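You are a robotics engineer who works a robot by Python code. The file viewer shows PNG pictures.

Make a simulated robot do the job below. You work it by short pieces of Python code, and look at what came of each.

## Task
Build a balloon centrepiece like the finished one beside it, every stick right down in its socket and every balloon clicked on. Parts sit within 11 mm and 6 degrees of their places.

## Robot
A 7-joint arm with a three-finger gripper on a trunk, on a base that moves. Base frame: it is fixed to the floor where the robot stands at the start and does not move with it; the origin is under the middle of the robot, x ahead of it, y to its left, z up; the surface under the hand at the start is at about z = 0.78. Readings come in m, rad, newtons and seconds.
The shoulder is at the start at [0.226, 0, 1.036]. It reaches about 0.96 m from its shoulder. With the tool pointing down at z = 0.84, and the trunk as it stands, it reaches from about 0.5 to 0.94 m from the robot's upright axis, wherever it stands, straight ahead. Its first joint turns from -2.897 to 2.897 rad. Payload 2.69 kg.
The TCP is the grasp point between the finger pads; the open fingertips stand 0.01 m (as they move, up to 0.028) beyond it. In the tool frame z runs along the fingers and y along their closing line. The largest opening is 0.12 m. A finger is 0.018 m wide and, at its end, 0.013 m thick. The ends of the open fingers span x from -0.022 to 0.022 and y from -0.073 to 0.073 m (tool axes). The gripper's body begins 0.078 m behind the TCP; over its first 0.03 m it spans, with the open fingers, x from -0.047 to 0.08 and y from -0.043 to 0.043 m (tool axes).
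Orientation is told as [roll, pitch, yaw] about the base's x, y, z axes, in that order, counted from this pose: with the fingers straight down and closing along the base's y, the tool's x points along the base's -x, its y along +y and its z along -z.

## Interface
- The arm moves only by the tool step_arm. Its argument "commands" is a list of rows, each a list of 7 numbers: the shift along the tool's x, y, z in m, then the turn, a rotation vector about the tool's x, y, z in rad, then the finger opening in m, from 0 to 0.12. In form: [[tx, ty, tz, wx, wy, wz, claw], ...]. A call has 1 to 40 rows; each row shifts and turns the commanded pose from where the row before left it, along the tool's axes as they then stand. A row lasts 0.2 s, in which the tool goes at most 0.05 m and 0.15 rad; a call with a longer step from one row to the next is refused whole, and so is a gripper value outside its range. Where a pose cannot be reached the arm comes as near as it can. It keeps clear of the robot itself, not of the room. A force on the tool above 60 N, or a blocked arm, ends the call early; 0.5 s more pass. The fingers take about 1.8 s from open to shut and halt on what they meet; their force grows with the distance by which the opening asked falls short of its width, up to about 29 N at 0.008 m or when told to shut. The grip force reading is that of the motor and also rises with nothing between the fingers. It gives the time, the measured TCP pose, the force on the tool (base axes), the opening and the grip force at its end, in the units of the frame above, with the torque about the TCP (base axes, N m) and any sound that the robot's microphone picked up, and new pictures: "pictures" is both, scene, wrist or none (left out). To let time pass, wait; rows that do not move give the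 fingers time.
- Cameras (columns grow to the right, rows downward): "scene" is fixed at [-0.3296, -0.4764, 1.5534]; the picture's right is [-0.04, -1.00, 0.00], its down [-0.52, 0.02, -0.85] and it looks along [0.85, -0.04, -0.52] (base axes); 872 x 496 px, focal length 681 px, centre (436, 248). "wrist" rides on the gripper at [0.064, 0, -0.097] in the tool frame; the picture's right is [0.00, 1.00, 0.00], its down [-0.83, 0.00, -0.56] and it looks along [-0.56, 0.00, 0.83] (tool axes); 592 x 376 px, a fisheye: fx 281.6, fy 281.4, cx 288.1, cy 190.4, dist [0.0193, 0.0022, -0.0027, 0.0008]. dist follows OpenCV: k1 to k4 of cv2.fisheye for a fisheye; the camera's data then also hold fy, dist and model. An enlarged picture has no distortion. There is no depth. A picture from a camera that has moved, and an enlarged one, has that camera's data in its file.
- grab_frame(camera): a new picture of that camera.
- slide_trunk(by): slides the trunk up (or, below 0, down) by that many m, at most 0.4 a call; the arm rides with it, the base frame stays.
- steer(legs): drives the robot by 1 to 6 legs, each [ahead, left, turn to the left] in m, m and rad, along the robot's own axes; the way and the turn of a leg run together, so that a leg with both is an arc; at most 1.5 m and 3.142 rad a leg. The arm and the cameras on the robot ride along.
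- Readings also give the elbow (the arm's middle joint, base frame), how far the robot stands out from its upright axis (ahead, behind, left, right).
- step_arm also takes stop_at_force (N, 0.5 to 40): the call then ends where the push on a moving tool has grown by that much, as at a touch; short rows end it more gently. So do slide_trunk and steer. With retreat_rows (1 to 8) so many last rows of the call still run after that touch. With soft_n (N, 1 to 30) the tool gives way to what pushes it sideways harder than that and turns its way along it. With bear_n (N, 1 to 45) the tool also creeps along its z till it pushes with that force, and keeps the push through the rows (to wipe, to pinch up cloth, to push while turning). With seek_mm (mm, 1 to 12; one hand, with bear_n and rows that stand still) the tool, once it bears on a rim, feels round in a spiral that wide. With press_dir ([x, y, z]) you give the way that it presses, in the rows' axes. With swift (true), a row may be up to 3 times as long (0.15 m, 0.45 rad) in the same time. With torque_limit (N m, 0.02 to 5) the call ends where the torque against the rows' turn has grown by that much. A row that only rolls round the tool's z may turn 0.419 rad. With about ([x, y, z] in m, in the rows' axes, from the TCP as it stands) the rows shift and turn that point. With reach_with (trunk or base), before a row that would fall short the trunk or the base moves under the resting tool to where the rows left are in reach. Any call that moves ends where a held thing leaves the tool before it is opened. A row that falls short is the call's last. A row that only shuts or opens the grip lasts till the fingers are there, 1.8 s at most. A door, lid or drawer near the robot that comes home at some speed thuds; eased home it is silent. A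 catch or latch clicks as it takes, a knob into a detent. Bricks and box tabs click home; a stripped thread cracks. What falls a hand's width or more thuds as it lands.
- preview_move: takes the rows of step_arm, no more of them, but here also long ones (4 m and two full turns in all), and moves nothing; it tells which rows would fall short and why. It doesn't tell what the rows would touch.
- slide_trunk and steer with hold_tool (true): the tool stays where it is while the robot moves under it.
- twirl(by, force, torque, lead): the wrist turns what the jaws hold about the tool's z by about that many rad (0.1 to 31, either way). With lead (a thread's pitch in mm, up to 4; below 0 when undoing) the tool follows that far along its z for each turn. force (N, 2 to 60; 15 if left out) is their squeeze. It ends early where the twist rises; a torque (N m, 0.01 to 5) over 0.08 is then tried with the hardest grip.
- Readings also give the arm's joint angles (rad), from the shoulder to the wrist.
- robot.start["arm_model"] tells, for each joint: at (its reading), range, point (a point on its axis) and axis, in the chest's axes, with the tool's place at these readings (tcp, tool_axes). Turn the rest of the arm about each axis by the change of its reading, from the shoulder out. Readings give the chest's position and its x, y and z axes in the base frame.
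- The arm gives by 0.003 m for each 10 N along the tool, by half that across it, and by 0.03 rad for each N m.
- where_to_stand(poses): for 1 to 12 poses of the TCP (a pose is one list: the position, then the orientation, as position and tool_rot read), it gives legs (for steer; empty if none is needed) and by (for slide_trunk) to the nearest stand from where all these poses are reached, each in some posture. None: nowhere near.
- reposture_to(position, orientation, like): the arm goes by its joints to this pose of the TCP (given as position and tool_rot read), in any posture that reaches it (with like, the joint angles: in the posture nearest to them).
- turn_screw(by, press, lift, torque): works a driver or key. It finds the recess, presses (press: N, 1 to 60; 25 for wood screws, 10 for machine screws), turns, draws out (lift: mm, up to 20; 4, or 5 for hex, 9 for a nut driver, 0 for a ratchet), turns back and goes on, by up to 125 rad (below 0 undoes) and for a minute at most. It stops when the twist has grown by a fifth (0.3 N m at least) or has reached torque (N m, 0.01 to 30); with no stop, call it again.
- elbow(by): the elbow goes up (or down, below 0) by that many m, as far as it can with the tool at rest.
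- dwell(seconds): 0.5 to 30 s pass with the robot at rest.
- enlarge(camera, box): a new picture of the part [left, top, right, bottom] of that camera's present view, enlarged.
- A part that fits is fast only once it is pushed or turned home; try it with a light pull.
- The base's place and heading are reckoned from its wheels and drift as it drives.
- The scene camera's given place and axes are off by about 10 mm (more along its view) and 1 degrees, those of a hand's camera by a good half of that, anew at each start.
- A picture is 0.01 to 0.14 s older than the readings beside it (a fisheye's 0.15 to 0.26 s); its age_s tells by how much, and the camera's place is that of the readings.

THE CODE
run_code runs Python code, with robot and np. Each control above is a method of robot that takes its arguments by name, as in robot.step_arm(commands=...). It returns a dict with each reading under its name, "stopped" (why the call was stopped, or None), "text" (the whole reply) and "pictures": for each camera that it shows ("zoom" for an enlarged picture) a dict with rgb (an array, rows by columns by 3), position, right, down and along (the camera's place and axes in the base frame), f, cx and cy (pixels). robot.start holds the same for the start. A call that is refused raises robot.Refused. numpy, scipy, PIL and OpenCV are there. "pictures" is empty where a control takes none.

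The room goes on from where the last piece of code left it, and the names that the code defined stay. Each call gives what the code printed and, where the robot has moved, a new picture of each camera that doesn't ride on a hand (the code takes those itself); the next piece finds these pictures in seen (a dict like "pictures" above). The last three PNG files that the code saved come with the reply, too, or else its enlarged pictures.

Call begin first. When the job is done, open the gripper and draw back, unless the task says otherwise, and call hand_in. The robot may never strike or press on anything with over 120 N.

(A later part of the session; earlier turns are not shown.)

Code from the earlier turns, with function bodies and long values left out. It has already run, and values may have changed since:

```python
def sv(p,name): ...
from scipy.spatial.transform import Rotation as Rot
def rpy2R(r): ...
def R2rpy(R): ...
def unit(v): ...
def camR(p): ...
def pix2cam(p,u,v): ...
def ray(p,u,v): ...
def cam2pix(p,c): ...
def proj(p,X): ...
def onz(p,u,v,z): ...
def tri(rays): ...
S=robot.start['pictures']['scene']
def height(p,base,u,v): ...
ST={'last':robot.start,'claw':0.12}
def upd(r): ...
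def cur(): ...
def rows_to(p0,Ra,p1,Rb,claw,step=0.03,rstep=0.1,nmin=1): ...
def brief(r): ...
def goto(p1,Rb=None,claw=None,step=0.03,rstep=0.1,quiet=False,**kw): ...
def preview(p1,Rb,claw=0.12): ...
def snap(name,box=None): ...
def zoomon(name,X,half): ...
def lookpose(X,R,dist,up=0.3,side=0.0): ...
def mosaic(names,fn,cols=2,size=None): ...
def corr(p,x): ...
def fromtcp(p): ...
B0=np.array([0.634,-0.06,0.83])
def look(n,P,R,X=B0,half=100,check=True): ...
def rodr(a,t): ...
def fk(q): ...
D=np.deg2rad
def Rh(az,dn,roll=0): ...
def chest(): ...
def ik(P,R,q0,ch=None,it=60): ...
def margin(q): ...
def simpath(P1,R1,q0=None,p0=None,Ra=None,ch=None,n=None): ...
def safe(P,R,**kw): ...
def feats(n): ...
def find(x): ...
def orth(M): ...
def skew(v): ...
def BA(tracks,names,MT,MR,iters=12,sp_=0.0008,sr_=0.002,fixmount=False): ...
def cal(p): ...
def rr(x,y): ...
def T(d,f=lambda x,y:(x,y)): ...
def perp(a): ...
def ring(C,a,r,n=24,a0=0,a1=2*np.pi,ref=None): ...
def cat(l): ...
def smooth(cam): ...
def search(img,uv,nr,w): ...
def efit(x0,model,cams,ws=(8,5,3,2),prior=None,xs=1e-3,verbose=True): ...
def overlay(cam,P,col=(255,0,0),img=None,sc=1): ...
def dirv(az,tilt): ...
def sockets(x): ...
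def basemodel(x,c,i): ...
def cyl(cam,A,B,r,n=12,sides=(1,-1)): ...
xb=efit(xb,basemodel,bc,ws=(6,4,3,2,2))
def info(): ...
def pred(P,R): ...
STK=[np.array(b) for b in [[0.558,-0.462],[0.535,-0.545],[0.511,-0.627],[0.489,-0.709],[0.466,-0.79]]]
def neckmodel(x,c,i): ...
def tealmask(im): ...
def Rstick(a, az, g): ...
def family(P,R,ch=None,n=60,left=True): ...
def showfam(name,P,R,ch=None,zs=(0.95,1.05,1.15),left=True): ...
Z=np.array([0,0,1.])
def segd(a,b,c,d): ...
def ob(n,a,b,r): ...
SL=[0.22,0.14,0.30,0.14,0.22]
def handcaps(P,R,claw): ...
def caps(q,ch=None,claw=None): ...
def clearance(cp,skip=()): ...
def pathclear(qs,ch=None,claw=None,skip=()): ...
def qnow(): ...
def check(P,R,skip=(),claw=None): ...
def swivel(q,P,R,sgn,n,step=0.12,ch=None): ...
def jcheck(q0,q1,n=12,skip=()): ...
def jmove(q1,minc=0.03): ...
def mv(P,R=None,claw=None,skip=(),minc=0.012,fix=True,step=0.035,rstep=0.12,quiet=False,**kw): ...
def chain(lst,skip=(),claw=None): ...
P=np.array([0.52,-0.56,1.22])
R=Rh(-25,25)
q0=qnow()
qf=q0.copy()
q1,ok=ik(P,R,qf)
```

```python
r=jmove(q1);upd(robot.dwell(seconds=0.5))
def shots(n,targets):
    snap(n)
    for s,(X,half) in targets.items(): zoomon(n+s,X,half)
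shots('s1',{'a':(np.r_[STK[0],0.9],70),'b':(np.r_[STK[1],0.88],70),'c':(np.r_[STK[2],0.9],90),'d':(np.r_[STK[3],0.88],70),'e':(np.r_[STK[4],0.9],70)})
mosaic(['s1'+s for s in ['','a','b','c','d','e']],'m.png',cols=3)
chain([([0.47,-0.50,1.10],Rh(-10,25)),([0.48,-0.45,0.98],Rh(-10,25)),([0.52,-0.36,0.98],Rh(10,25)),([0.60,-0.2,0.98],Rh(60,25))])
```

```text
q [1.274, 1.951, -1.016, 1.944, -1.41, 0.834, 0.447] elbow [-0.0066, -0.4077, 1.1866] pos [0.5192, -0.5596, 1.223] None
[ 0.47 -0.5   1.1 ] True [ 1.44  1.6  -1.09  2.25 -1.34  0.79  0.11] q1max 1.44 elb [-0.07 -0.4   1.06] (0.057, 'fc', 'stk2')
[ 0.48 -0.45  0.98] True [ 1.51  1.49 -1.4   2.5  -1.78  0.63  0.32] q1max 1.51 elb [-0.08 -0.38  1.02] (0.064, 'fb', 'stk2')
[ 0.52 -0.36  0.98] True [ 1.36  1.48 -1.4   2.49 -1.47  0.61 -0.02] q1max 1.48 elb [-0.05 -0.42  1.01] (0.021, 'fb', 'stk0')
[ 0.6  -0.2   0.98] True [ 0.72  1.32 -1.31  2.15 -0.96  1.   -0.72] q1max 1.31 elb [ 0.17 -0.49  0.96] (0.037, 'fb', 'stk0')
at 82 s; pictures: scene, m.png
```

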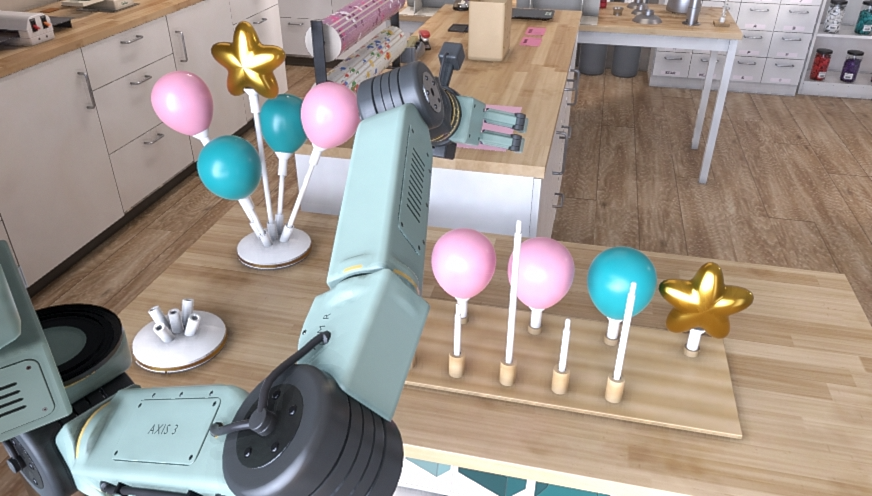

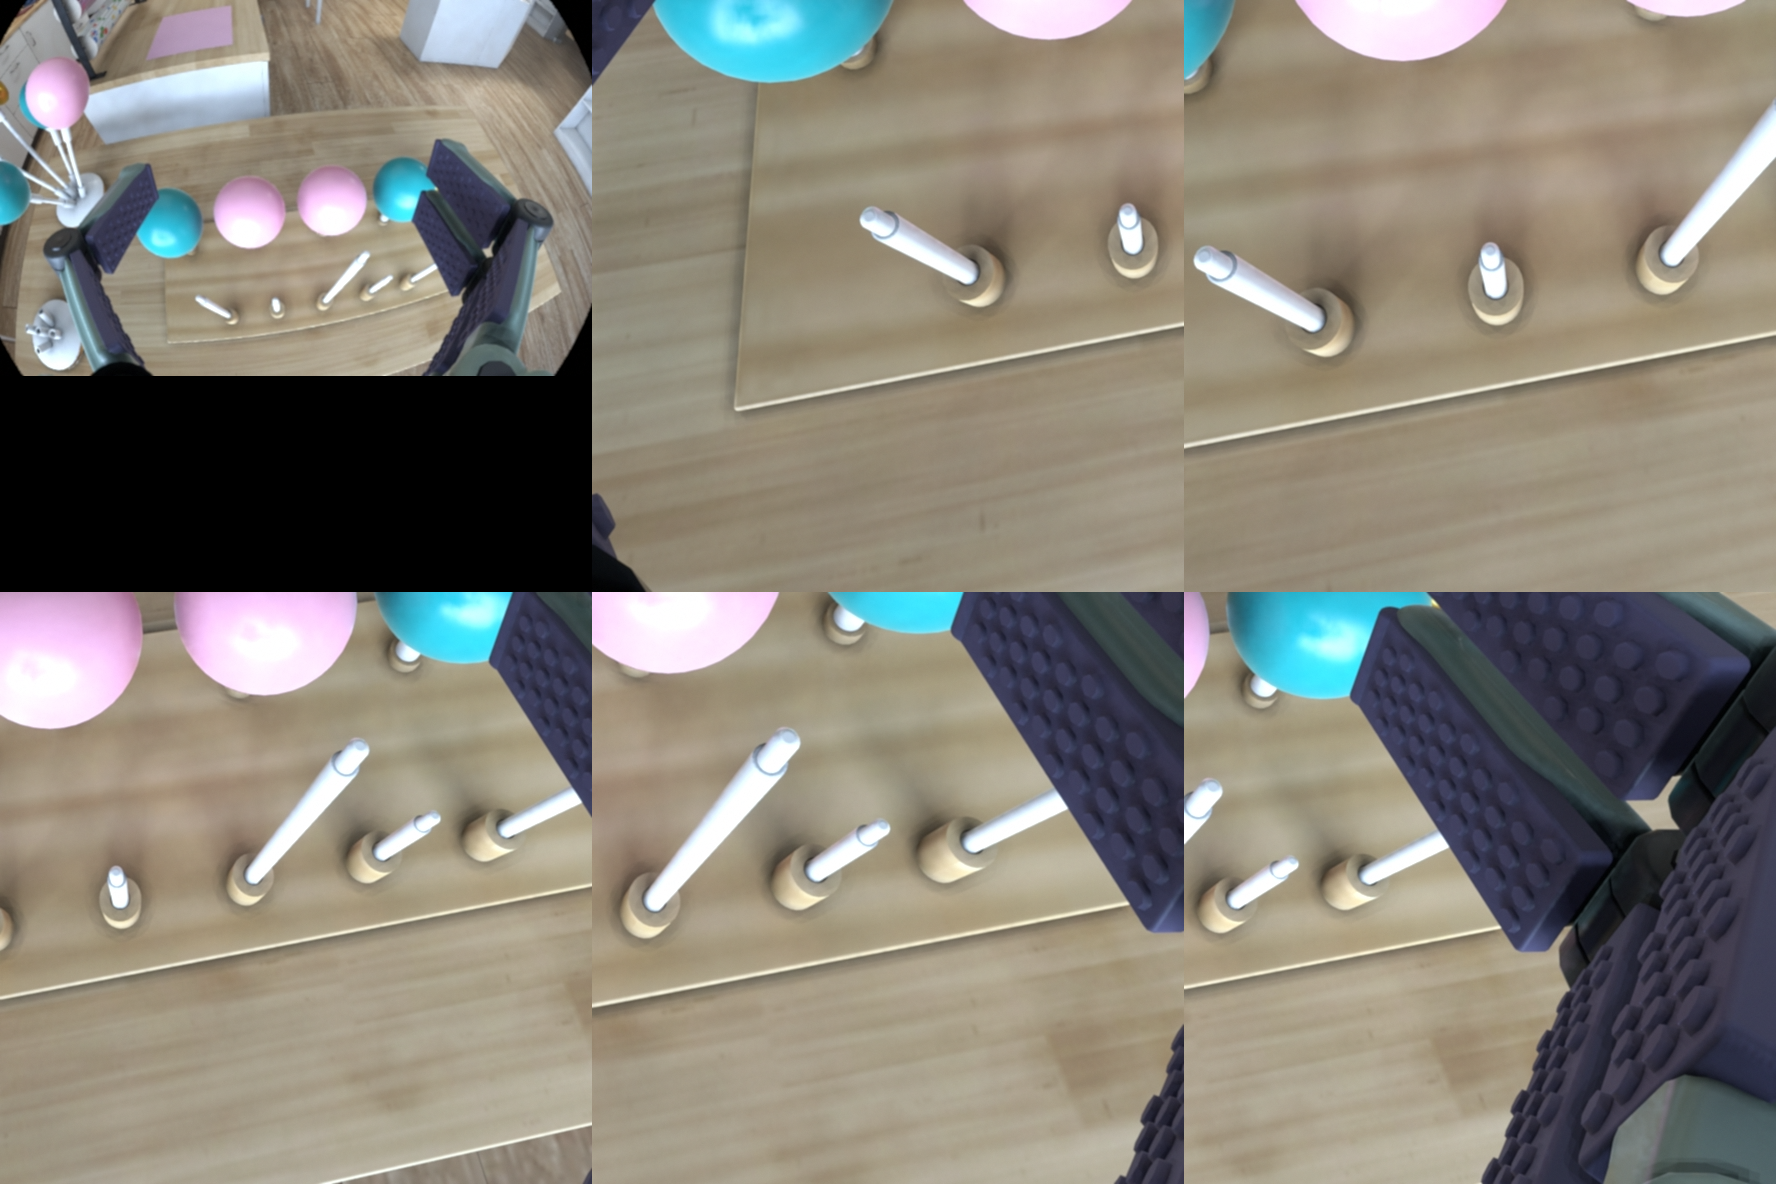

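```python
PL=[([0.44,-0.62,1.16],Rh(-20,30)),([0.40,-0.71,1.0],Rh(-20,28)),([0.435,-0.59,0.97],Rh(-15,28)),([0.475,-0.45,0.97],Rh(-15,28))]
chain(PL)
TG={'a':(np.r_[STK[0],0.9],100),'b':(np.r_[STK[1],0.88],100),'c':(np.r_[STK[2],0.9],110),'d':(np.r_[STK[3],0.88],100),'e':(np.r_[STK[4],0.9],100)}
mv(*PL[0],fix=False)
for n,(P,R) in zip(['s2','s3','s4'],PL[1:]):
    mv(P,R);shots(n,{k:TG[k] for k in {'s2':'cde','s3':'abcd','s4':'ab'}[n]})
mosaic(['s2','s3','s4'],'w.png',cols=2)
mosaic(['s2c','s2d','s2e','s3b','s3c','s4a'],'m.png',cols=3)
```

```text
[ 0.44 -0.62  1.16] True [ 1.36  1.73 -1.04  1.87 -1.25  0.97  0.01] q1max 1.36 elb [-0.04 -0.41  1.11] (0.094, 'fa', 'stk2')
[ 0.4  -0.71  1.  ] True [ 1.39  1.41 -1.25  1.78 -1.35  0.87 -0.34] q1max 1.39 elb [-0.05 -0.41  0.99] (0.056, 'fa', 'stk2')
[ 0.435 -0.59   0.97 ] True [ 1.5   1.39 -1.35  2.14 -1.5   0.78 -0.12] q1max 1.50 elb [-0.08 -0.38  0.98] (0.064, 'fa', 'stk2')
[ 0.475 -0.45   0.97 ] True [ 1.49  1.43 -1.37  2.54 -1.91  0.79  0.48] q1max 1.52 elb [-0.08 -0.39  1.  ] (0.06, 'fb', 'stk2')
at [ 0.4414 -0.6182  1.1609] err mm [1.4 1.8 0.9] mrad [-5. -0. -0.] q [ 1.35  1.73 -1.04  1.87 -1.25  0.97  0.02] elb [-0.04 -0.41  1.11] F [0.0, 0.1, -0.2] cl (0.095, 'fa', 'stk2')
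at [ 0.4004 -0.7104  1.0009] err mm [ 0.4 -0.4  0.9] mrad [-1.  2. -1.] q [ 1.38  1.41 -1.25  1.78 -1.36  0.87 -0.34] elb [-0.05 -0.41  1.  ] F [0.3, -0.5, 0.5] cl (0.067, 'fb', 'stk4')
at [ 0.4347 -0.5918  0.9704] err mm [-0.3 -1.8  0.4] mrad [-5. -1.  3.] q [ 1.5   1.38 -1.35  2.14 -1.49  0.78 -0.14] elb [-0.08 -0.38  0.98] F [-0.4, 0.2, -1.4] cl (0.078, 'fa', 'stk1')
at [ 0.4755 -0.4499  0.9687] err mm [ 0.5  0.1 -1.3] mrad [-5.  0.  0.] q [ 1.48  1.41 -1.37  2.54 -1.92  0.8   0.46] elb [-0.08 -0.39  0.99] F [0.4, 0.6, 0.7] cl (0.074, 'fb', 'stk1')
at 92 s; pictures: scene, w.png, m.png
```

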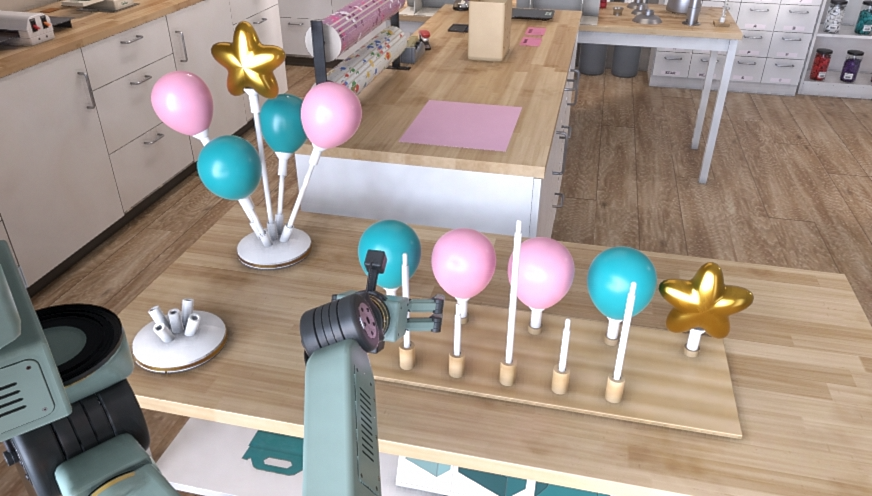

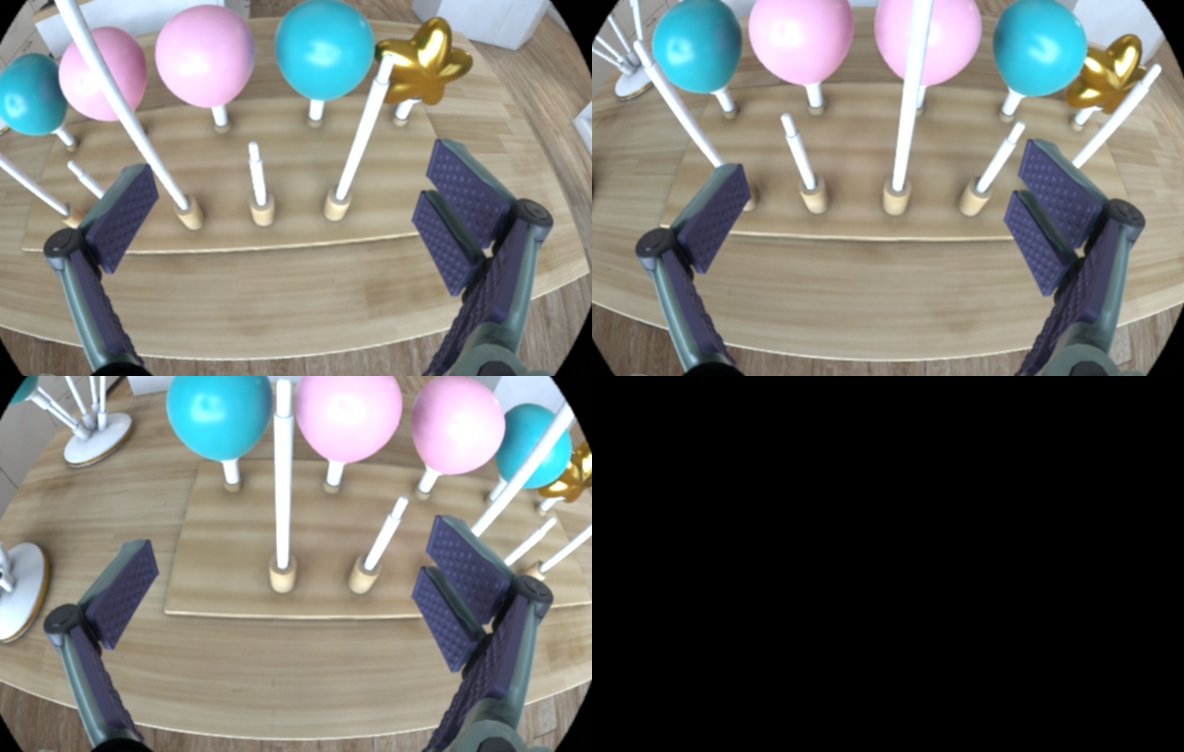

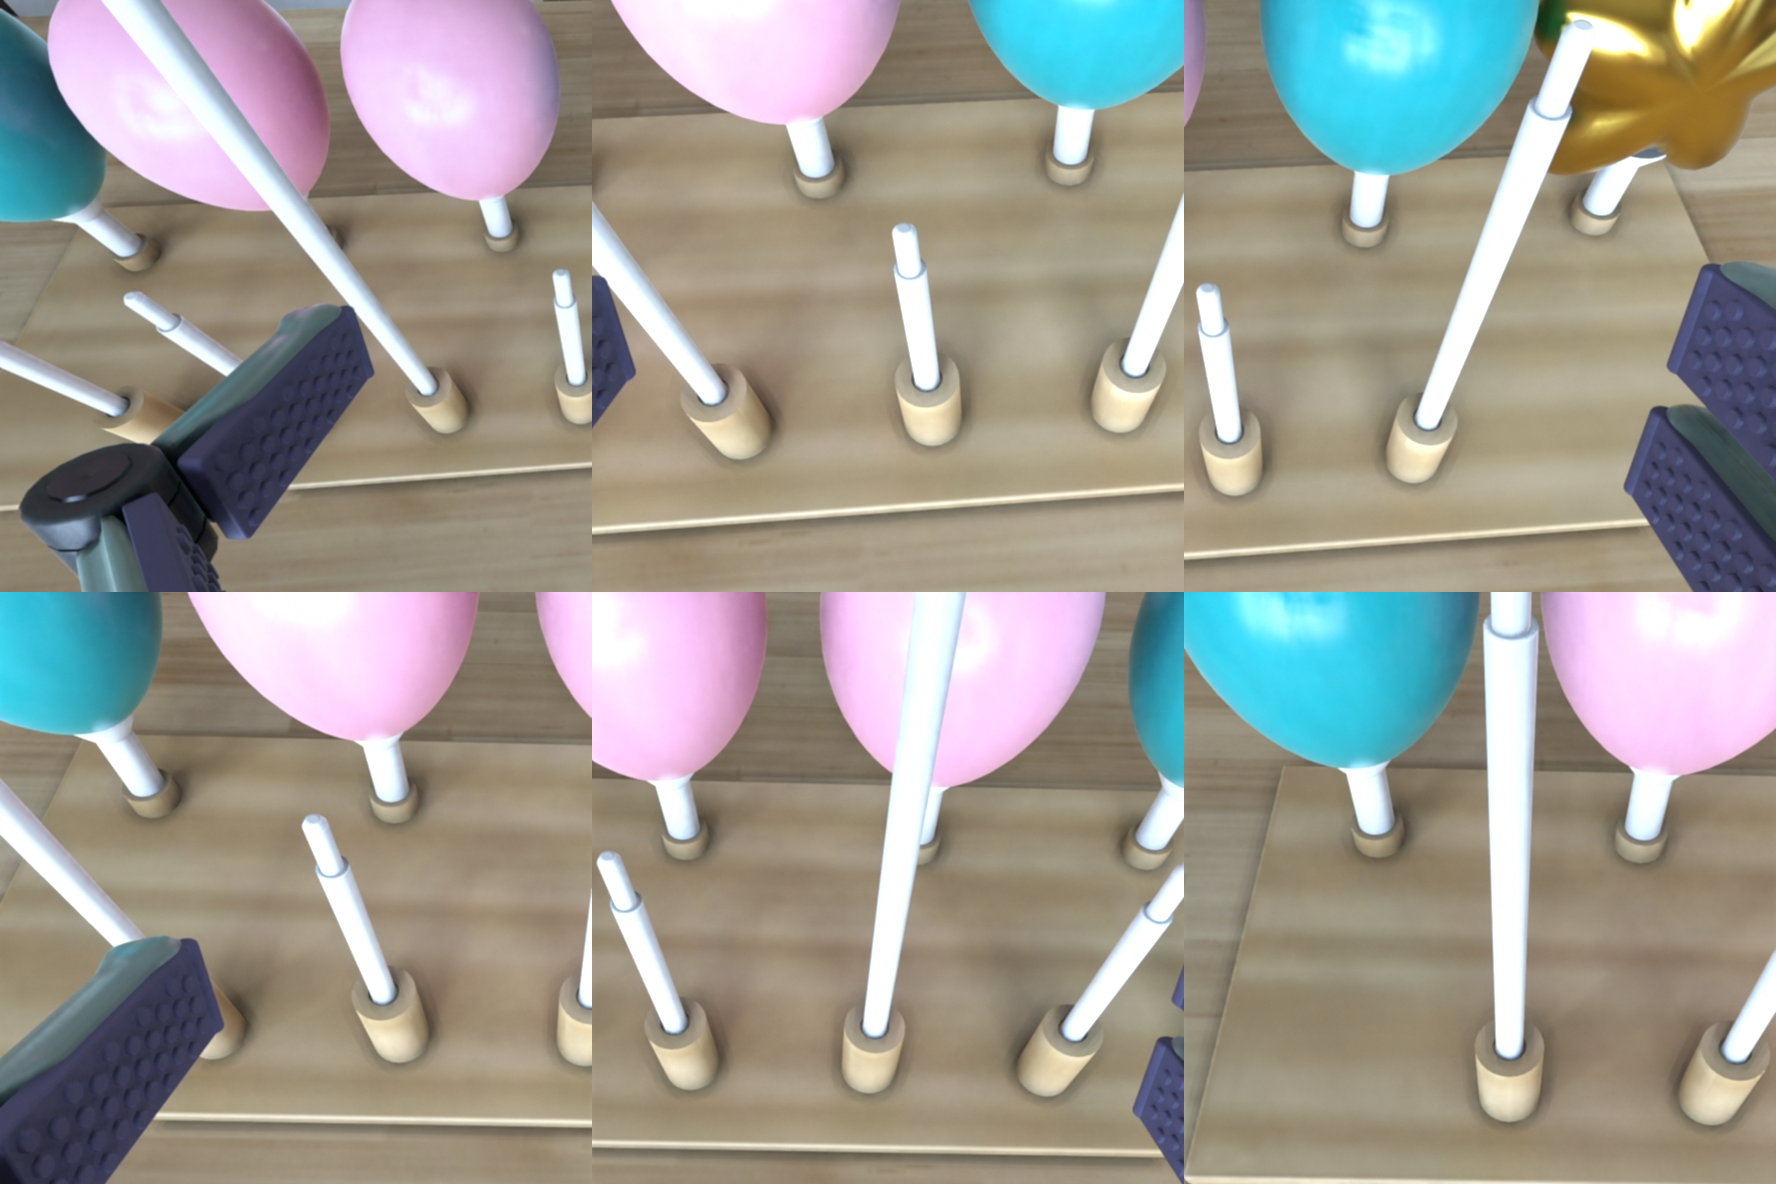

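```python
H=[T(d) for d in [{'s4a':(325,458),'s1a':(376,273),'s2c':(118,405)},{'s3b':(383,403),'s4a':(553,460),'s1b':(311,289)},{'s2d':(119,395),'s3c':(283,438),'s1c':(254,283)},{'s2d':(335,380),'s3c':(481,440),'s1d':(223,280)},{'s2e':(243,420),'s1d':(380,251)}]]
for h in H: print(h)
print('tip1',T({'s3b':(314,228),'s1b':(306,248)}),'tip3',T({'s2d':(312,229),'s1d':(290,234)}))
print('sh1',T({'s3b':(332,275),'s1b':(309,266)}),'sh3',T({'s2d':(318,270),'s1d':(278,243)}))
print('tip0',height(cal('s1a'),H[0][0],279,214),'tip2',height(cal('s1d'),H[2][0],195,144),'tip4',height(cal('s2e'),H[4][0],395,27))
Bc=[T(d) for d in [{'s4a':(193,238),'s3b':(152,198),'s2c':(130,247)},{'s4a':(457,243),'s3b':(393,204)},{'s2d':(477,160),'s3c':(554,253),'s1d':(253,29)}]]
for b in Bc: print(b)
print(onz(cal('s2d'),226,170,0.8045),onz(cal('s2e'),414,210,0.8045))
def stickmodel(x,c,i,top):
    o=np.array([x[0],x[1],x[2]]);d=unit([x[3],x[4],1]);v=c['position']-o;v[2]=0;s=o+[x[6],x[7],0]
    return cat([ring(o,Z,x[5],16,-2.2,2.2,v),cyl(c,o-0.003*Z,o-0.028*Z,x[5],5),cyl(c,s+0.01*d,s+top*d,0.005,22)])
SV=[['s1a','s4a','s3a','s2c'],['s1b','s3b','s4b','s2c'],['s1c','s2c','s3c','s2d'],['s1d','s2d','s3d','s3c'],['s1d','s2e','s2d']]
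SF=[];ims=[]
for i in range(5):
    cs=[cal(n) for n in SV[i]];top=SL[i]-0.07
    x=efit(np.r_[H[i][0],0,0,0.014,0,0],lambda x,c,k:stickmodel(x,c,k,top),cs,ws=(7,5,3,2),prior=lambda x:x[6:8]/0.0003);SF.append(x);print(i,x)
    ims.append(overlay(cs[1],stickmodel(x,cs[1],0,top)[0]))
mosaic(ims,'m.png',cols=3)
```

```text
(array([ 0.5527, -0.467 ,  0.8286]), array([0.8, 0.8, 1.6]))
(array([ 0.5285, -0.5486,  0.8312]), array([0.8, 0. , 0.8]))
(array([ 0.5064, -0.6308,  0.8298]), array([0.3, 0.2, 0.2]))
(array([ 0.4842, -0.7127,  0.8293]), array([0.6, 0.7, 1. ]))
(array([ 0.4614, -0.795 ,  0.8288]), array([0.3, 0.3]))
tip1 (array([ 0.5309, -0.5495,  0.9272]), array([0.3, 0.3])) tip3 (array([ 0.4848, -0.7132,  0.9265]), array([0.5, 0.5]))
sh1 (array([ 0.527 , -0.5492,  0.9115]), array([1., 1.])) sh3 (array([ 0.4842, -0.7137,  0.9076]), array([0.4, 0.4]))
tip0 (np.float64(1.0066183195667973), np.float64(0.000671467858335496)) tip2 (np.float64(1.0883013795855907), np.float64(0.0014249321120783983)) tip4 (np.float64(1.0074584572599083), np.float64(0.0008845869464000517))
(array([ 0.7118, -0.4385,  0.7955]), array([1.7, 1. , 1.9]))
(array([ 0.6743, -0.5682,  0.7957]), array([0.6, 0.6]))
(array([ 0.6036, -0.8291,  0.7931]), array([0.9, 1.1, 0.3]))
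[ 0.6299 -0.6987  0.8045] [ 0.5591 -0.9517  0.8045]
  fit median px 0.45
0 [ 0.5533 -0.4671  0.8292 -0.0054 -0.0001  0.013  -0.0004  0.0002]
  fit median px 0.29
1 [ 0.5306 -0.5493  0.8294  0.0008 -0.0016  0.013  -0.     -0.    ]
  fit median px 0.46
2 [ 0.5079 -0.6313  0.8291 -0.0014 -0.0016  0.0131 -0.0001  0.0001]
  fit median px 0.18
3 [ 0.4859 -0.7135  0.8294  0.0006 -0.0006  0.013  -0.     -0.    ]
  fit median px 0.16
4 [ 0.4621 -0.7952  0.83   -0.0047  0.0057  0.013   0.     -0.0002]
at 92 s; pictures: m.png
```

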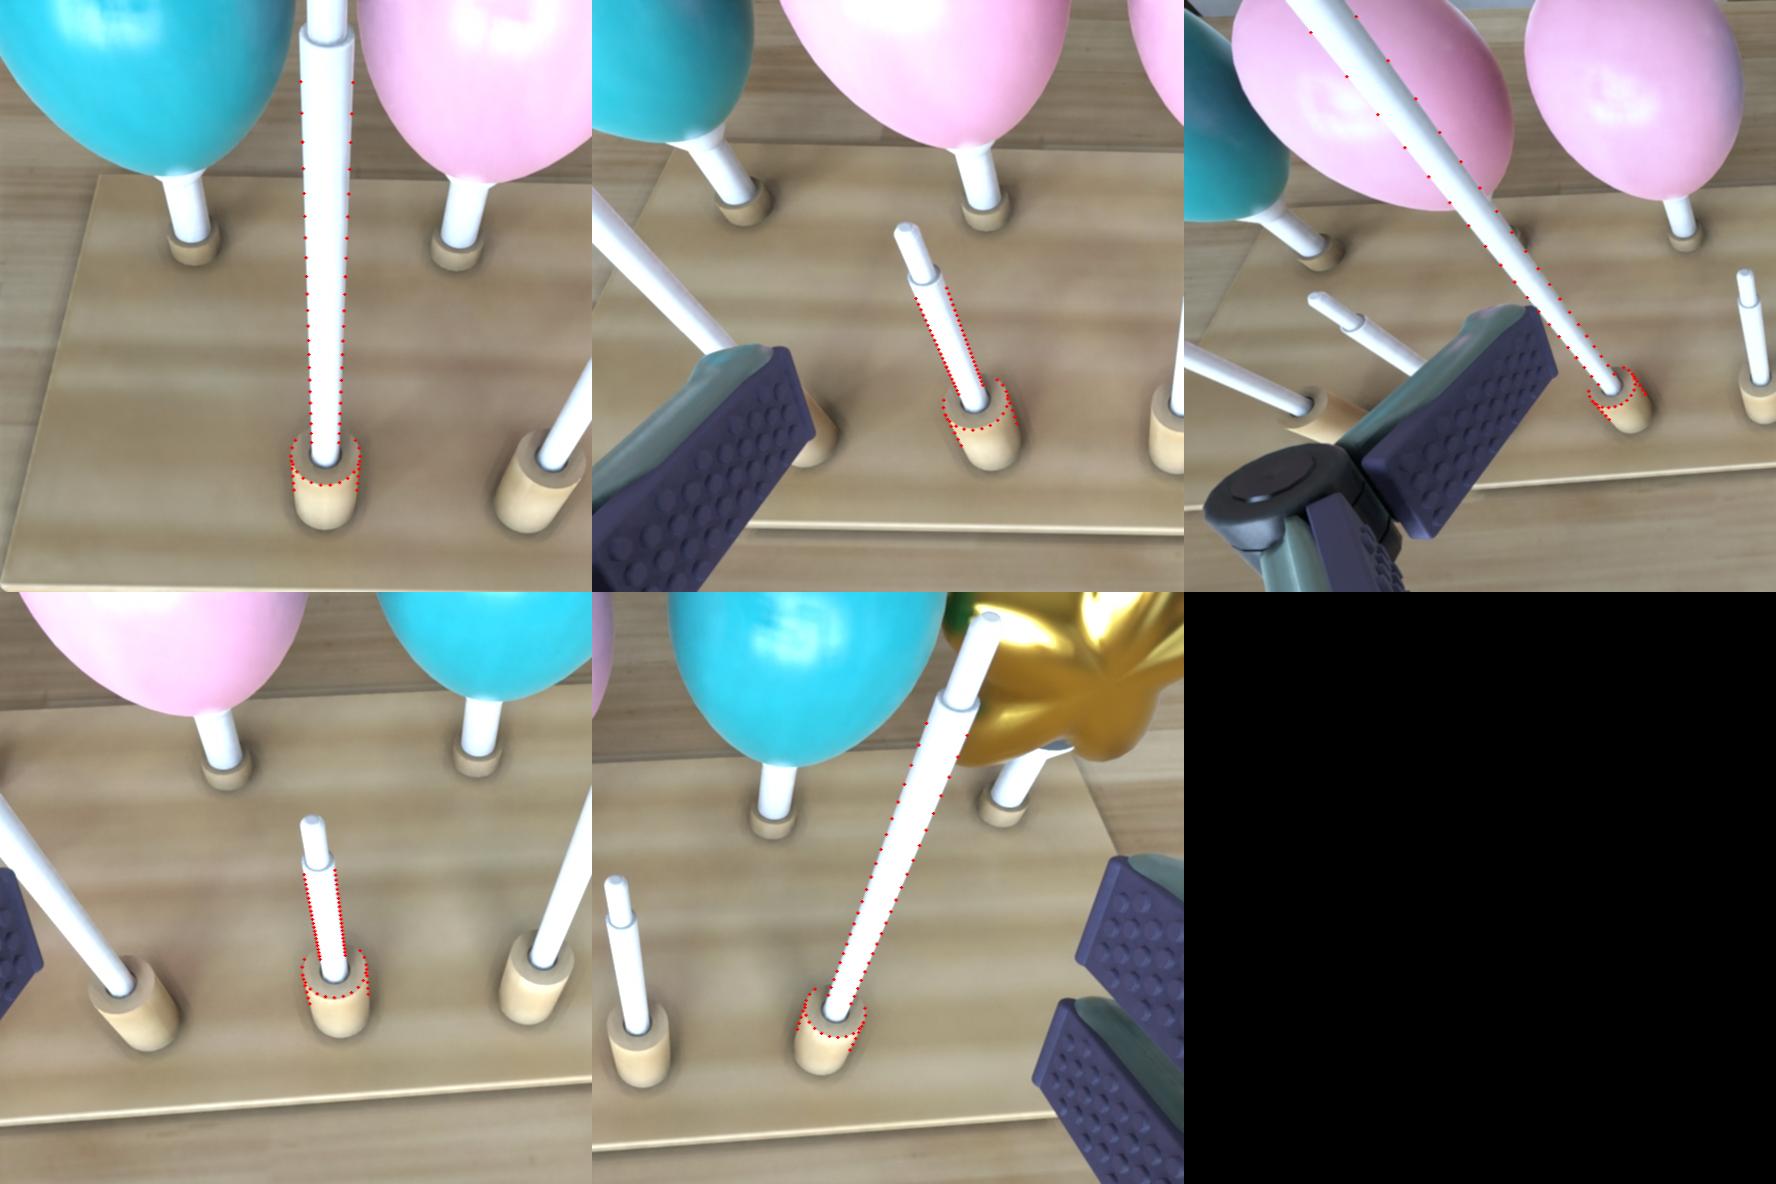

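```python
STK=[x[:2].copy() for x in SF];TIPZ=[1.007,0.927,1.087,0.927,1.007]
for i in range(5): ob('stk%d'%i,np.r_[STK[i],0.79],np.r_[STK[i],TIPZ[i]],0.005);ob('hold%d'%i,np.r_[STK[i],0.79],np.r_[STK[i],0.82],0.014)
PL=[([0.50,-0.38,1.08],Rh(5,28)),([0.58,-0.22,1.05],Rh(55,28)),([0.585,-0.14,0.94],Rh(55,25)),([0.655,-0.15,0.94],Rh(90,25)),([0.63,-0.09,0.95],Rh(71,55))]
chain(PL)
mv(*PL[0],fix=False);mv(*PL[1],fix=False)
for n,(P,R) in zip(['d1','d2','d3'],PL[2:]):
    mv(P,R);shots(n,{'z':(B0,95)})
mosaic([overlay(cal(n),basemodel(xb,cal(n),0)[0]) for n in ['d1z','d2z','d3z']],'m.png',cols=3)
```

```text
[ 0.5  -0.38  1.08] True [ 1.32  1.54 -1.03  2.41 -1.29  0.87  0.12] q1max 1.47 elb [-0.04 -0.43  1.05] (0.057, 'fb', 'stk0')
[ 0.58 -0.22  1.05] True [ 0.74  1.39 -1.11  2.17 -0.95  1.09 -0.52] q1max 1.28 elb [ 0.16 -0.49  0.99] (0.062, 'fc', 'stk0')
[ 0.585 -0.14   0.94 ] True [ 0.75  1.25 -1.43  2.37 -1.26  0.84 -0.47] q1max 0.75 elb [ 0.16 -0.48  0.93] (0.102, 'fc', 'sockR')
[ 0.655 -0.15   0.94 ] True [ 0.27  1.25 -1.27  1.7  -0.83  1.41 -1.12] q1max 0.69 elb [ 0.32 -0.45  0.93] (0.015, 'fore', 'stk0')
[ 0.63 -0.09  0.95] True [ 0.27  1.67 -1.35  2.07 -1.14  1.15 -0.42] q1max 0.31 elb [ 0.33 -0.46  1.08] (0.026, 'fore', 'stk0')
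at [ 0.5026 -0.3794  1.0817] err mm [2.6 0.6 1.7] mrad [-2.  1.  3.] q [ 1.31  1.54 -1.03  2.4  -1.29  0.88  0.12] elb [-0.03 -0.43  1.05] F [0.1, 0.3, -0.4] cl (0.066, 'fc', 'stk0')
at [ 0.5803 -0.2214  1.0494] err mm [ 0.3 -1.4 -0.6] mrad [ 0. -3. -3.] q [ 0.74  1.38 -1.1   2.17 -0.96  1.1  -0.51] elb [ 0.16 -0.49  0.98] F [-1.1, 0.1, 0.1] cl (0.123, 'body-11', 'stk0')
at [ 0.5838 -0.14    0.939 ] err mm [-1.2  0.  -1. ] mrad [ 3.  3. -1.] q [ 0.75  1.23 -1.43  2.37 -1.27  0.85 -0.46] elb [ 0.16 -0.48  0.93] F [-1.0, 0.1, 0.5] cl (0.102, 'fc', 'sockR')
at [ 0.6543 -0.1494  0.9408] err mm [-0.7  0.6  0.8] mrad [3. 3. 3.] q [ 0.27  1.24 -1.26  1.7  -0.84  1.42 -1.11] elb [ 0.32 -0.45  0.93] F [0.2, 0.5, -0.4] cl (0.014, 'fore', 'stk0')
at [ 0.6309 -0.0889  0.9499] err mm [ 0.9  1.1 -0.1] mrad [ 2. -1. -0.] q [ 0.26  1.65 -1.34  2.06 -1.15  1.17 -0.42] elb [ 0.33 -0.46  1.08] F [-0.7, 0.3, 0.2] cl (0.08, 'fbp', 'mbalN')
at 105 s; pictures: scene, m.png
```

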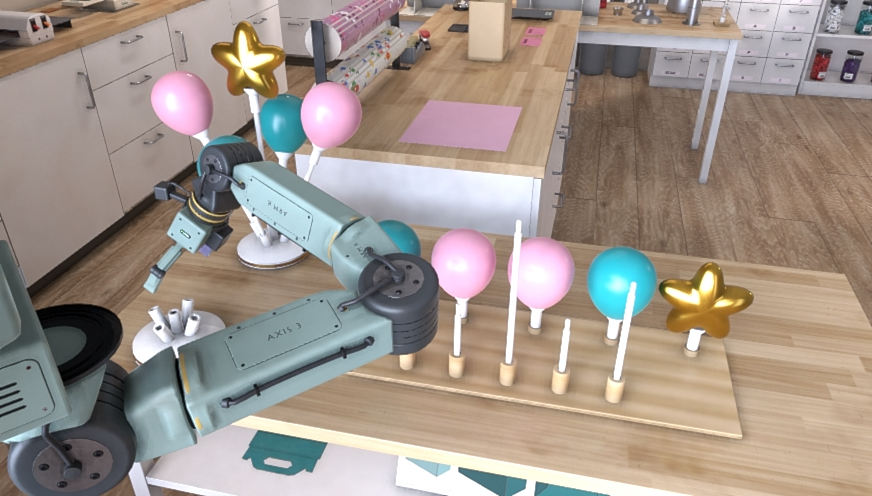

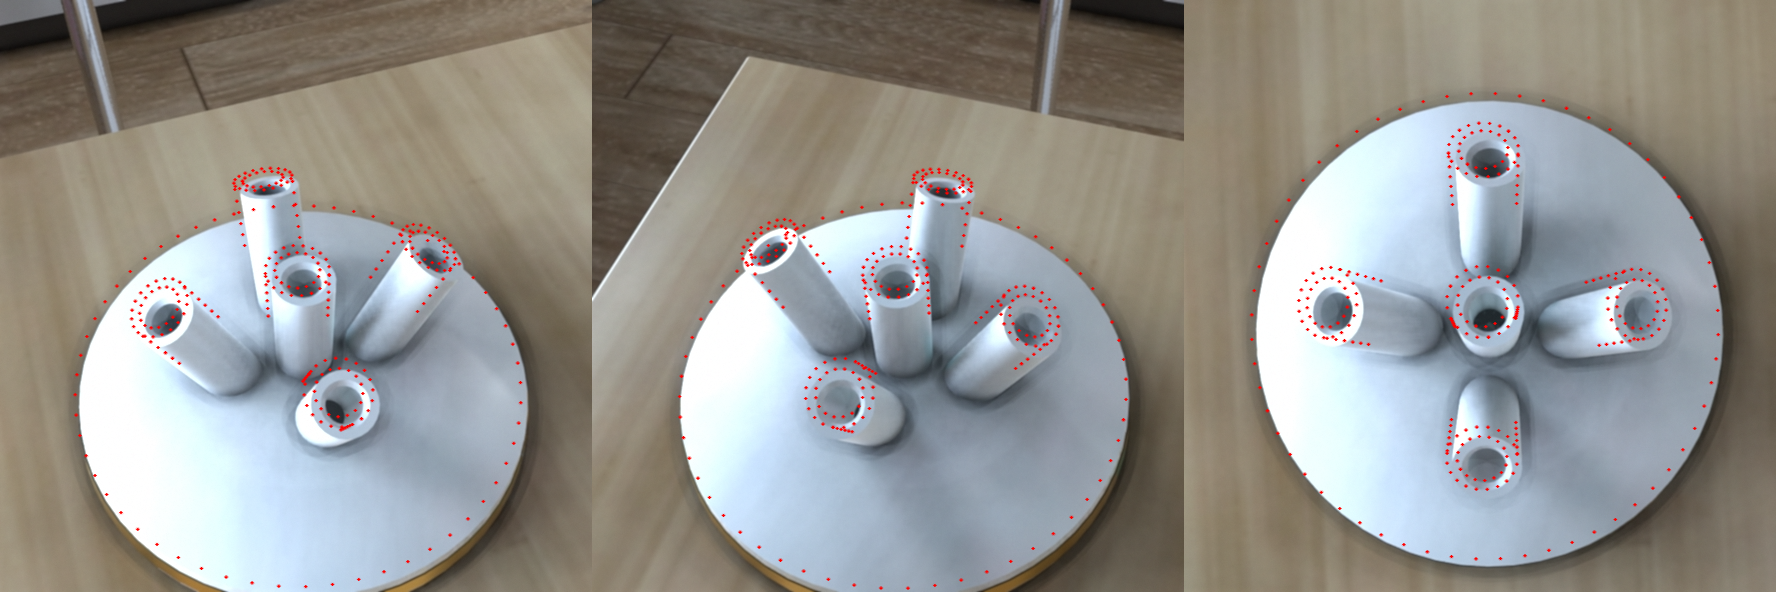

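```python
XB0=xb.copy();XB0[6]=D(24)
def fitbase(names,x0,ws=(10,6,4,2),free_z=True):
    cs=[cal(n) if isinstance(n,str) else n for n in names]
    def full_(x): y=XB0.copy();y[:4]=x;y[9]+=x[2]-XB0[2];return y
    x=efit(x0[:4],lambda x,c,i:basemodel(full_(x),c,i),cs,ws=ws,prior=lambda x:np.array([(x[2]-XB0[2])/(0.001 if free_z else 0.00002)]));return full_(x)
xb=fitbase(['d1z','d2z','d3z'],XB0+np.r_[0,-0.003,np.zeros(9)]);print(xb[:4],np.rad2deg(xb[3]))
for n in ['d1z','d2z','d3z']: print(fitbase([n],xb,ws=(4,2),free_z=False)[:4])
SOCK=sockets(xb)
for k,(M,a) in SOCK.items(): ob('sock'+k,M-0.04*a,M-0.008*a,0.0115)
mosaic([overlay(cal(n),basemodel(xb,cal(n),0)[0]) for n in ['d1z','d2z','d3z']],'m.png',cols=3)
G=25;ZG=0.882;ZOFF=0.008
def pickpose(i,az=-15): R=Rstick(Z,az,G);return np.r_[STK[i],ZG]-ZOFF*R[:,2],R
P,R=pickpose(0);f=unit(np.r_[R[:2,2],0]);M,a=SOCK['L'];R2=Rstick(a,60,G)
chain([([0.58,-0.22,1.08],Rh(50,30)),([0.49,-0.40,1.06],Rh(0,28)),(P-0.06*f+[0,0,0.06],R),(P-0.05*f,R),(P,R),(P+[0,0,0.08],R),([0.57,-0.33,1.0],Rh(15,25)),(M+0.14*a,R2),(M+0.055*a,R2)],skip=('stk0',),claw=0.04)
```

```text
fit median px 0.56
[ 0.6349 -0.0631  0.8491 -0.335 ] -19.194114957707296
  fit median px 0.29
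[ 0.6337 -0.0643  0.8502 -0.3347]
  fit median px 0.36
[ 0.6351 -0.0639  0.8502 -0.3344]
  fit median px 0.28
[ 0.6349 -0.0631  0.8502 -0.3369]
[ 0.58 -0.22  1.08] True [ 0.73  1.46 -1.03  2.18 -0.98  1.09 -0.37] q1max 0.73 elb [ 0.16 -0.5   1.02] (0.087, 'fc', 'sockR')
[ 0.49 -0.4   1.06] True [ 1.36  1.49 -1.07  2.44 -1.4   0.88  0.18] q1max 1.36 elb [-0.05 -0.42  1.03] (0.152, 'fc', 'stk1')
[ 0.488 -0.45   0.945] True [ 1.47  1.31 -1.47  2.54 -2.08  0.79  0.47] q1max 1.47 elb [-0.07 -0.39  0.95] (0.06, 'fb', 'stk1')
[ 0.498 -0.452  0.885] True [ 1.49  1.2  -1.66  2.51 -2.26  0.74  0.42] q1max 1.49 elb [-0.06 -0.37  0.91] (0.047, 'fc', 'hold0')
[ 0.546 -0.465  0.885] True [ 1.31  1.16 -1.6   2.41 -2.33  0.8   0.49] q1max 1.40 elb [-0.01 -0.41  0.89] (0.03, 'fc', 'hold0')
[ 0.546 -0.465  0.965] True [ 1.24  1.3  -1.38  2.42 -2.14  0.88  0.55] q1max 1.28 elb [-0.   -0.44  0.95] (0.04, 'fc', 'stk1')
[ 0.57 -0.33  1.  ] True [ 1.12  1.39 -1.29  2.43 -1.56  0.75  0.09] q1max 1.23 elb [ 0.03 -0.46  0.98] (0.064, 'fc', 'stk1')
[0.667 0.03  0.974] True [ 0.02  1.77 -1.37  2.11 -1.46  0.93  0.12] q1max 1.08 elb [ 0.4  -0.41  1.12] (0.097, 'fc', 'bal0')
[ 0.656 -0.002  0.896] True [ 0.12  1.67 -1.52  2.2  -1.61  0.84  0.09] q1max 0.12 elb [ 0.37 -0.44  1.08] (0.031, 'fc', 'sockL')
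at 105 s; pictures: m.png
```

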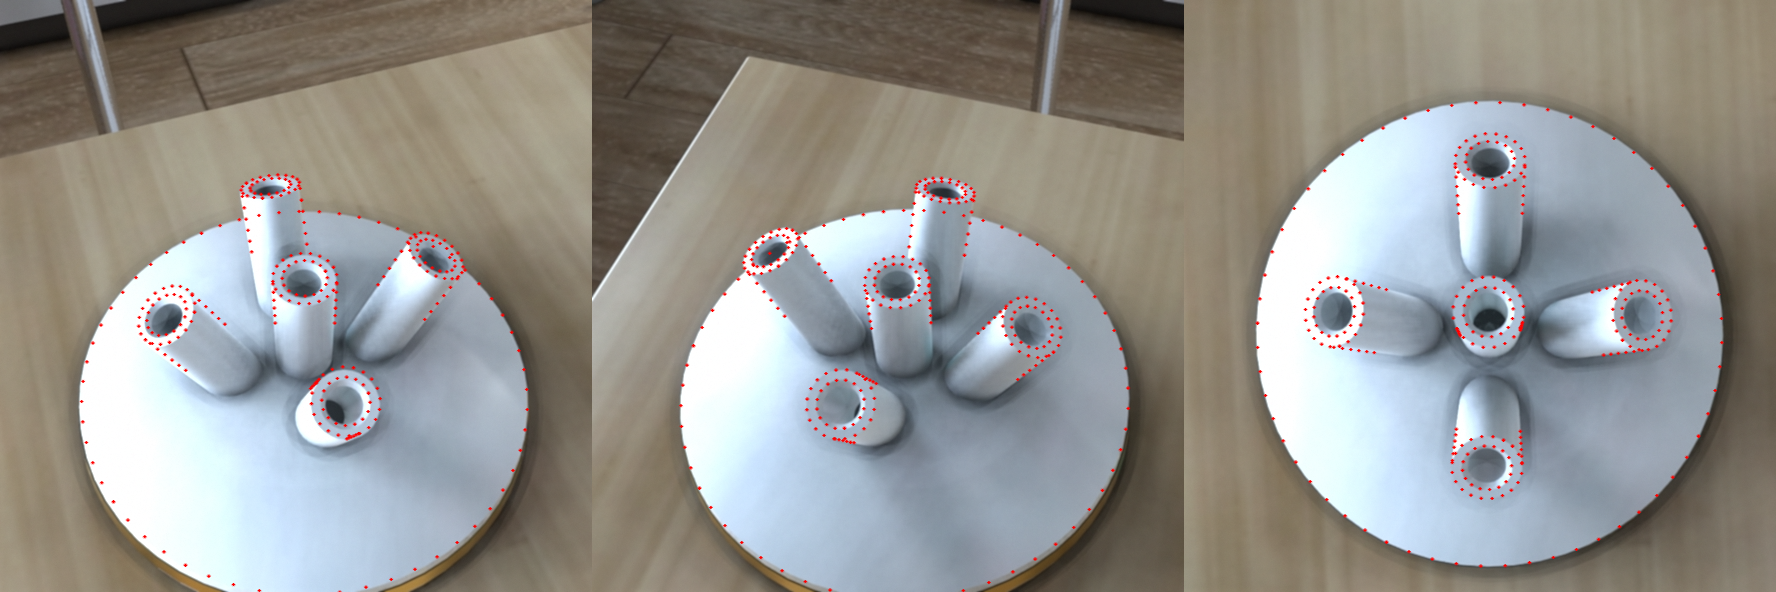

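```python
mv([0.58,-0.22,1.08],Rh(50,30),fix=False)
def grip(w,n=1):
    ST['claw']=w;r=upd(robot.step_arm(commands=[[0,0,0,0,0,0,w]]*n));print('opening',r['opening'],'grip',r['grip_force'],'F',r['force'],r['stopped']);return r
grip(0.01);upd(robot.dwell(seconds=0.5));snap('g10');snap('g10z',[168,70,408,310])
p,Rc=cur();c=proj(S,p)[0];zs_=robot.enlarge(camera='scene',box=[int(c[0]-60),int(c[1]-60),int(c[0]+120),int(c[1]+45)])['pictures']['zoom'];sv(zs_,'z1.png')
cz=cal('g10z');pts=np.array([p+Rc@np.array([x,y,z]) for x in (0.022,) for y in (-0.005,0.005) for z in (-0.02,-0.01,0,0.01,0.02,0.028)]+[p+Rc@np.array([0.009,-0.005,z]) for z in (-0.02,-0.01,0,0.01,0.02,0.028)])
mosaic([overlay(cz,pts),'g10'],'m.png')
grip(0.04)
mv([0.49,-0.40,1.06],Rh(0,28),fix=False)
```

```text
at [ 0.5772 -0.2219  1.0778] err mm [-2.8 -1.9 -2.2] mrad [ 1. -4. -1.] q [ 0.74  1.45 -1.03  2.18 -0.98  1.09 -0.38] elb [ 0.16 -0.5   1.01] F [1.0, -0.7, -0.6] cl (0.149, 'body-11', 'stk0')
opening 0.0102 grip 0.0 F [-0.1, 0.5, -0.5] None
opening 0.0397 grip 0.3 F [-0.2, -0.3, -0.4] None
at [ 0.4898 -0.4016  1.0624] err mm [-0.2 -1.6  2.4] mrad [-3.  1. -1.] q [ 1.36  1.49 -1.06  2.43 -1.4   0.89  0.18] elb [-0.05 -0.42  1.02] F [-0.8, 0.2, -0.4] cl (0.058, 'fc', 'stk0')
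at 112 s; pictures: scene, z1.png, m.png
```

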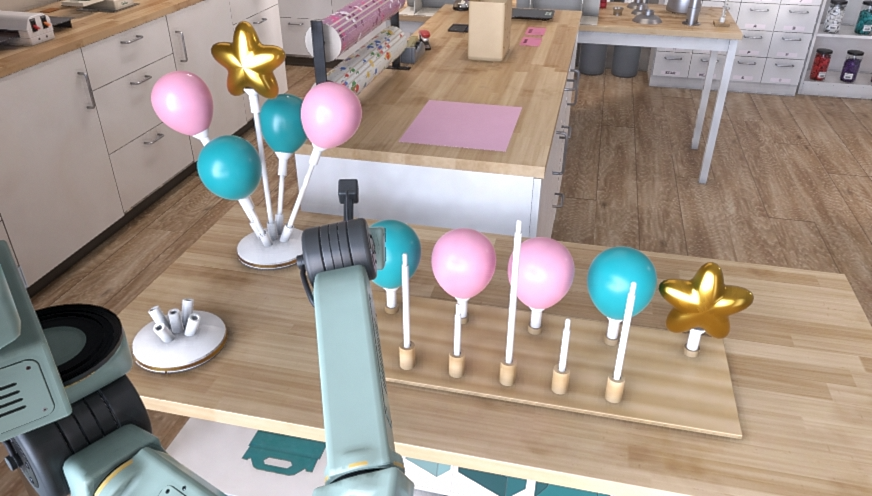

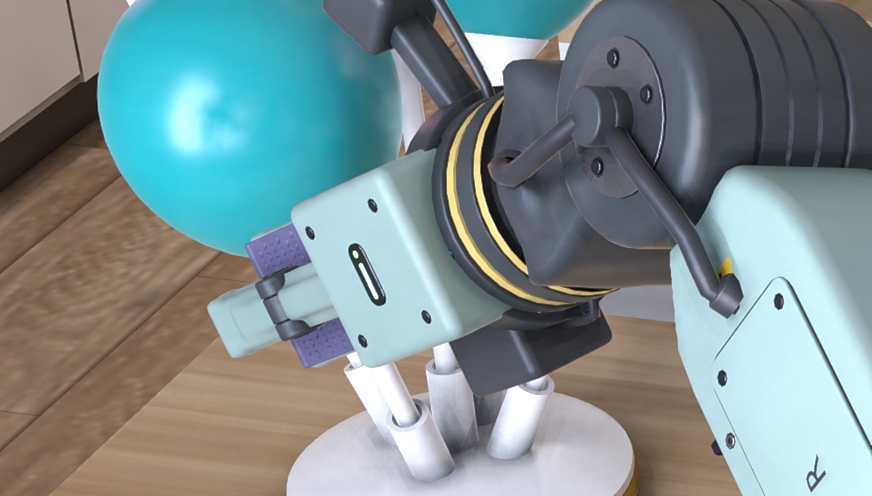

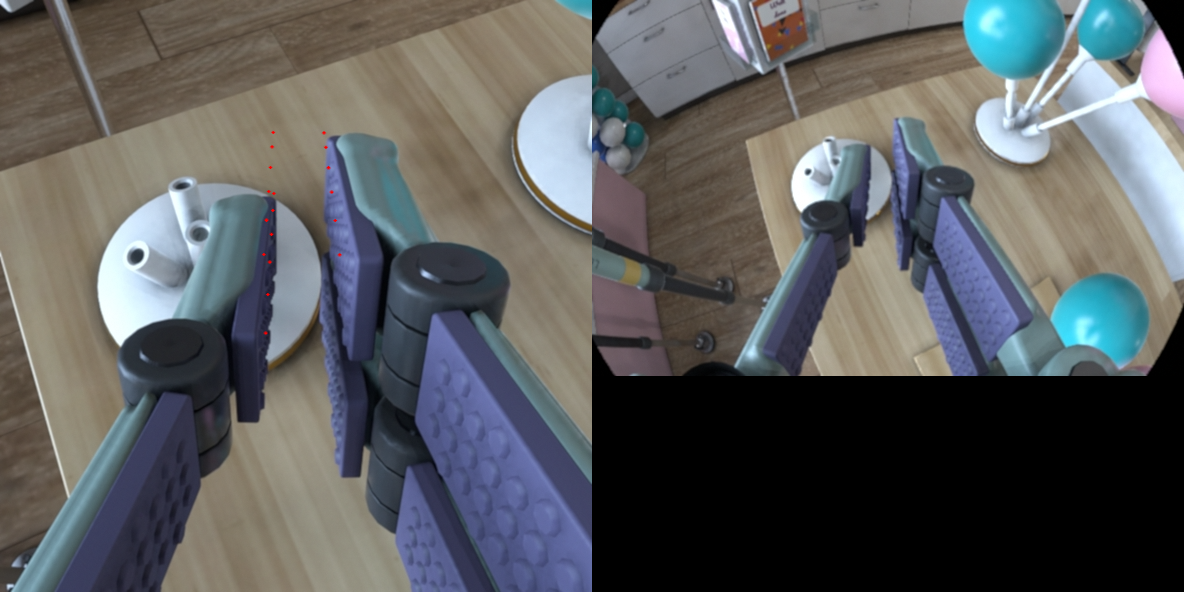

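```python
_hc=handcaps
def handcaps(P,R,claw):
    c=_hc(P,R,claw);x,y,z=R.T;c['box']=(P-0.055*x-0.145*z,P-0.055*x-0.18*z,0.03);return c
ZOFF=0.005
P,R=pickpose(0);f=unit(np.r_[R[:2,2],0])
mv(P-0.06*f+[0,0,0.06],R,fix=False,skip=('stk0',))
mv(P-0.05*f,R,skip=('stk0',))
snap('p0');snap('p0z',[148,40,428,320])
def stickline(cam,A,B): return cyl(cam,A,B,0.005,20)[0]
c=cal('p0z');mosaic([overlay(c,stickline(c,np.r_[STK[0],0.83],np.r_[STK[0],0.98])),'p0'],'m.png')
```

```text
at [ 0.4941 -0.447   0.9424] err mm [ 3.2  3.4 -1.7] mrad [ 1. -5. -1.] q [ 1.45  1.3  -1.46  2.54 -2.1   0.79  0.5 ] elb [-0.06 -0.39  0.94] F [0.6, 0.6, -0.9] cl (0.059, 'fb', 'stk1')
at [ 0.5013 -0.4533  0.8854] err mm [ 0.7 -0.3  1.3] mrad [-6. -4. -1.] q [ 1.48  1.2  -1.64  2.5  -2.26  0.75  0.43] elb [-0.06 -0.38  0.9 ] F [-1.2, -0.3, -1.3] cl (0.045, 'fc', 'hold0')
at 115 s; pictures: scene, m.png
```

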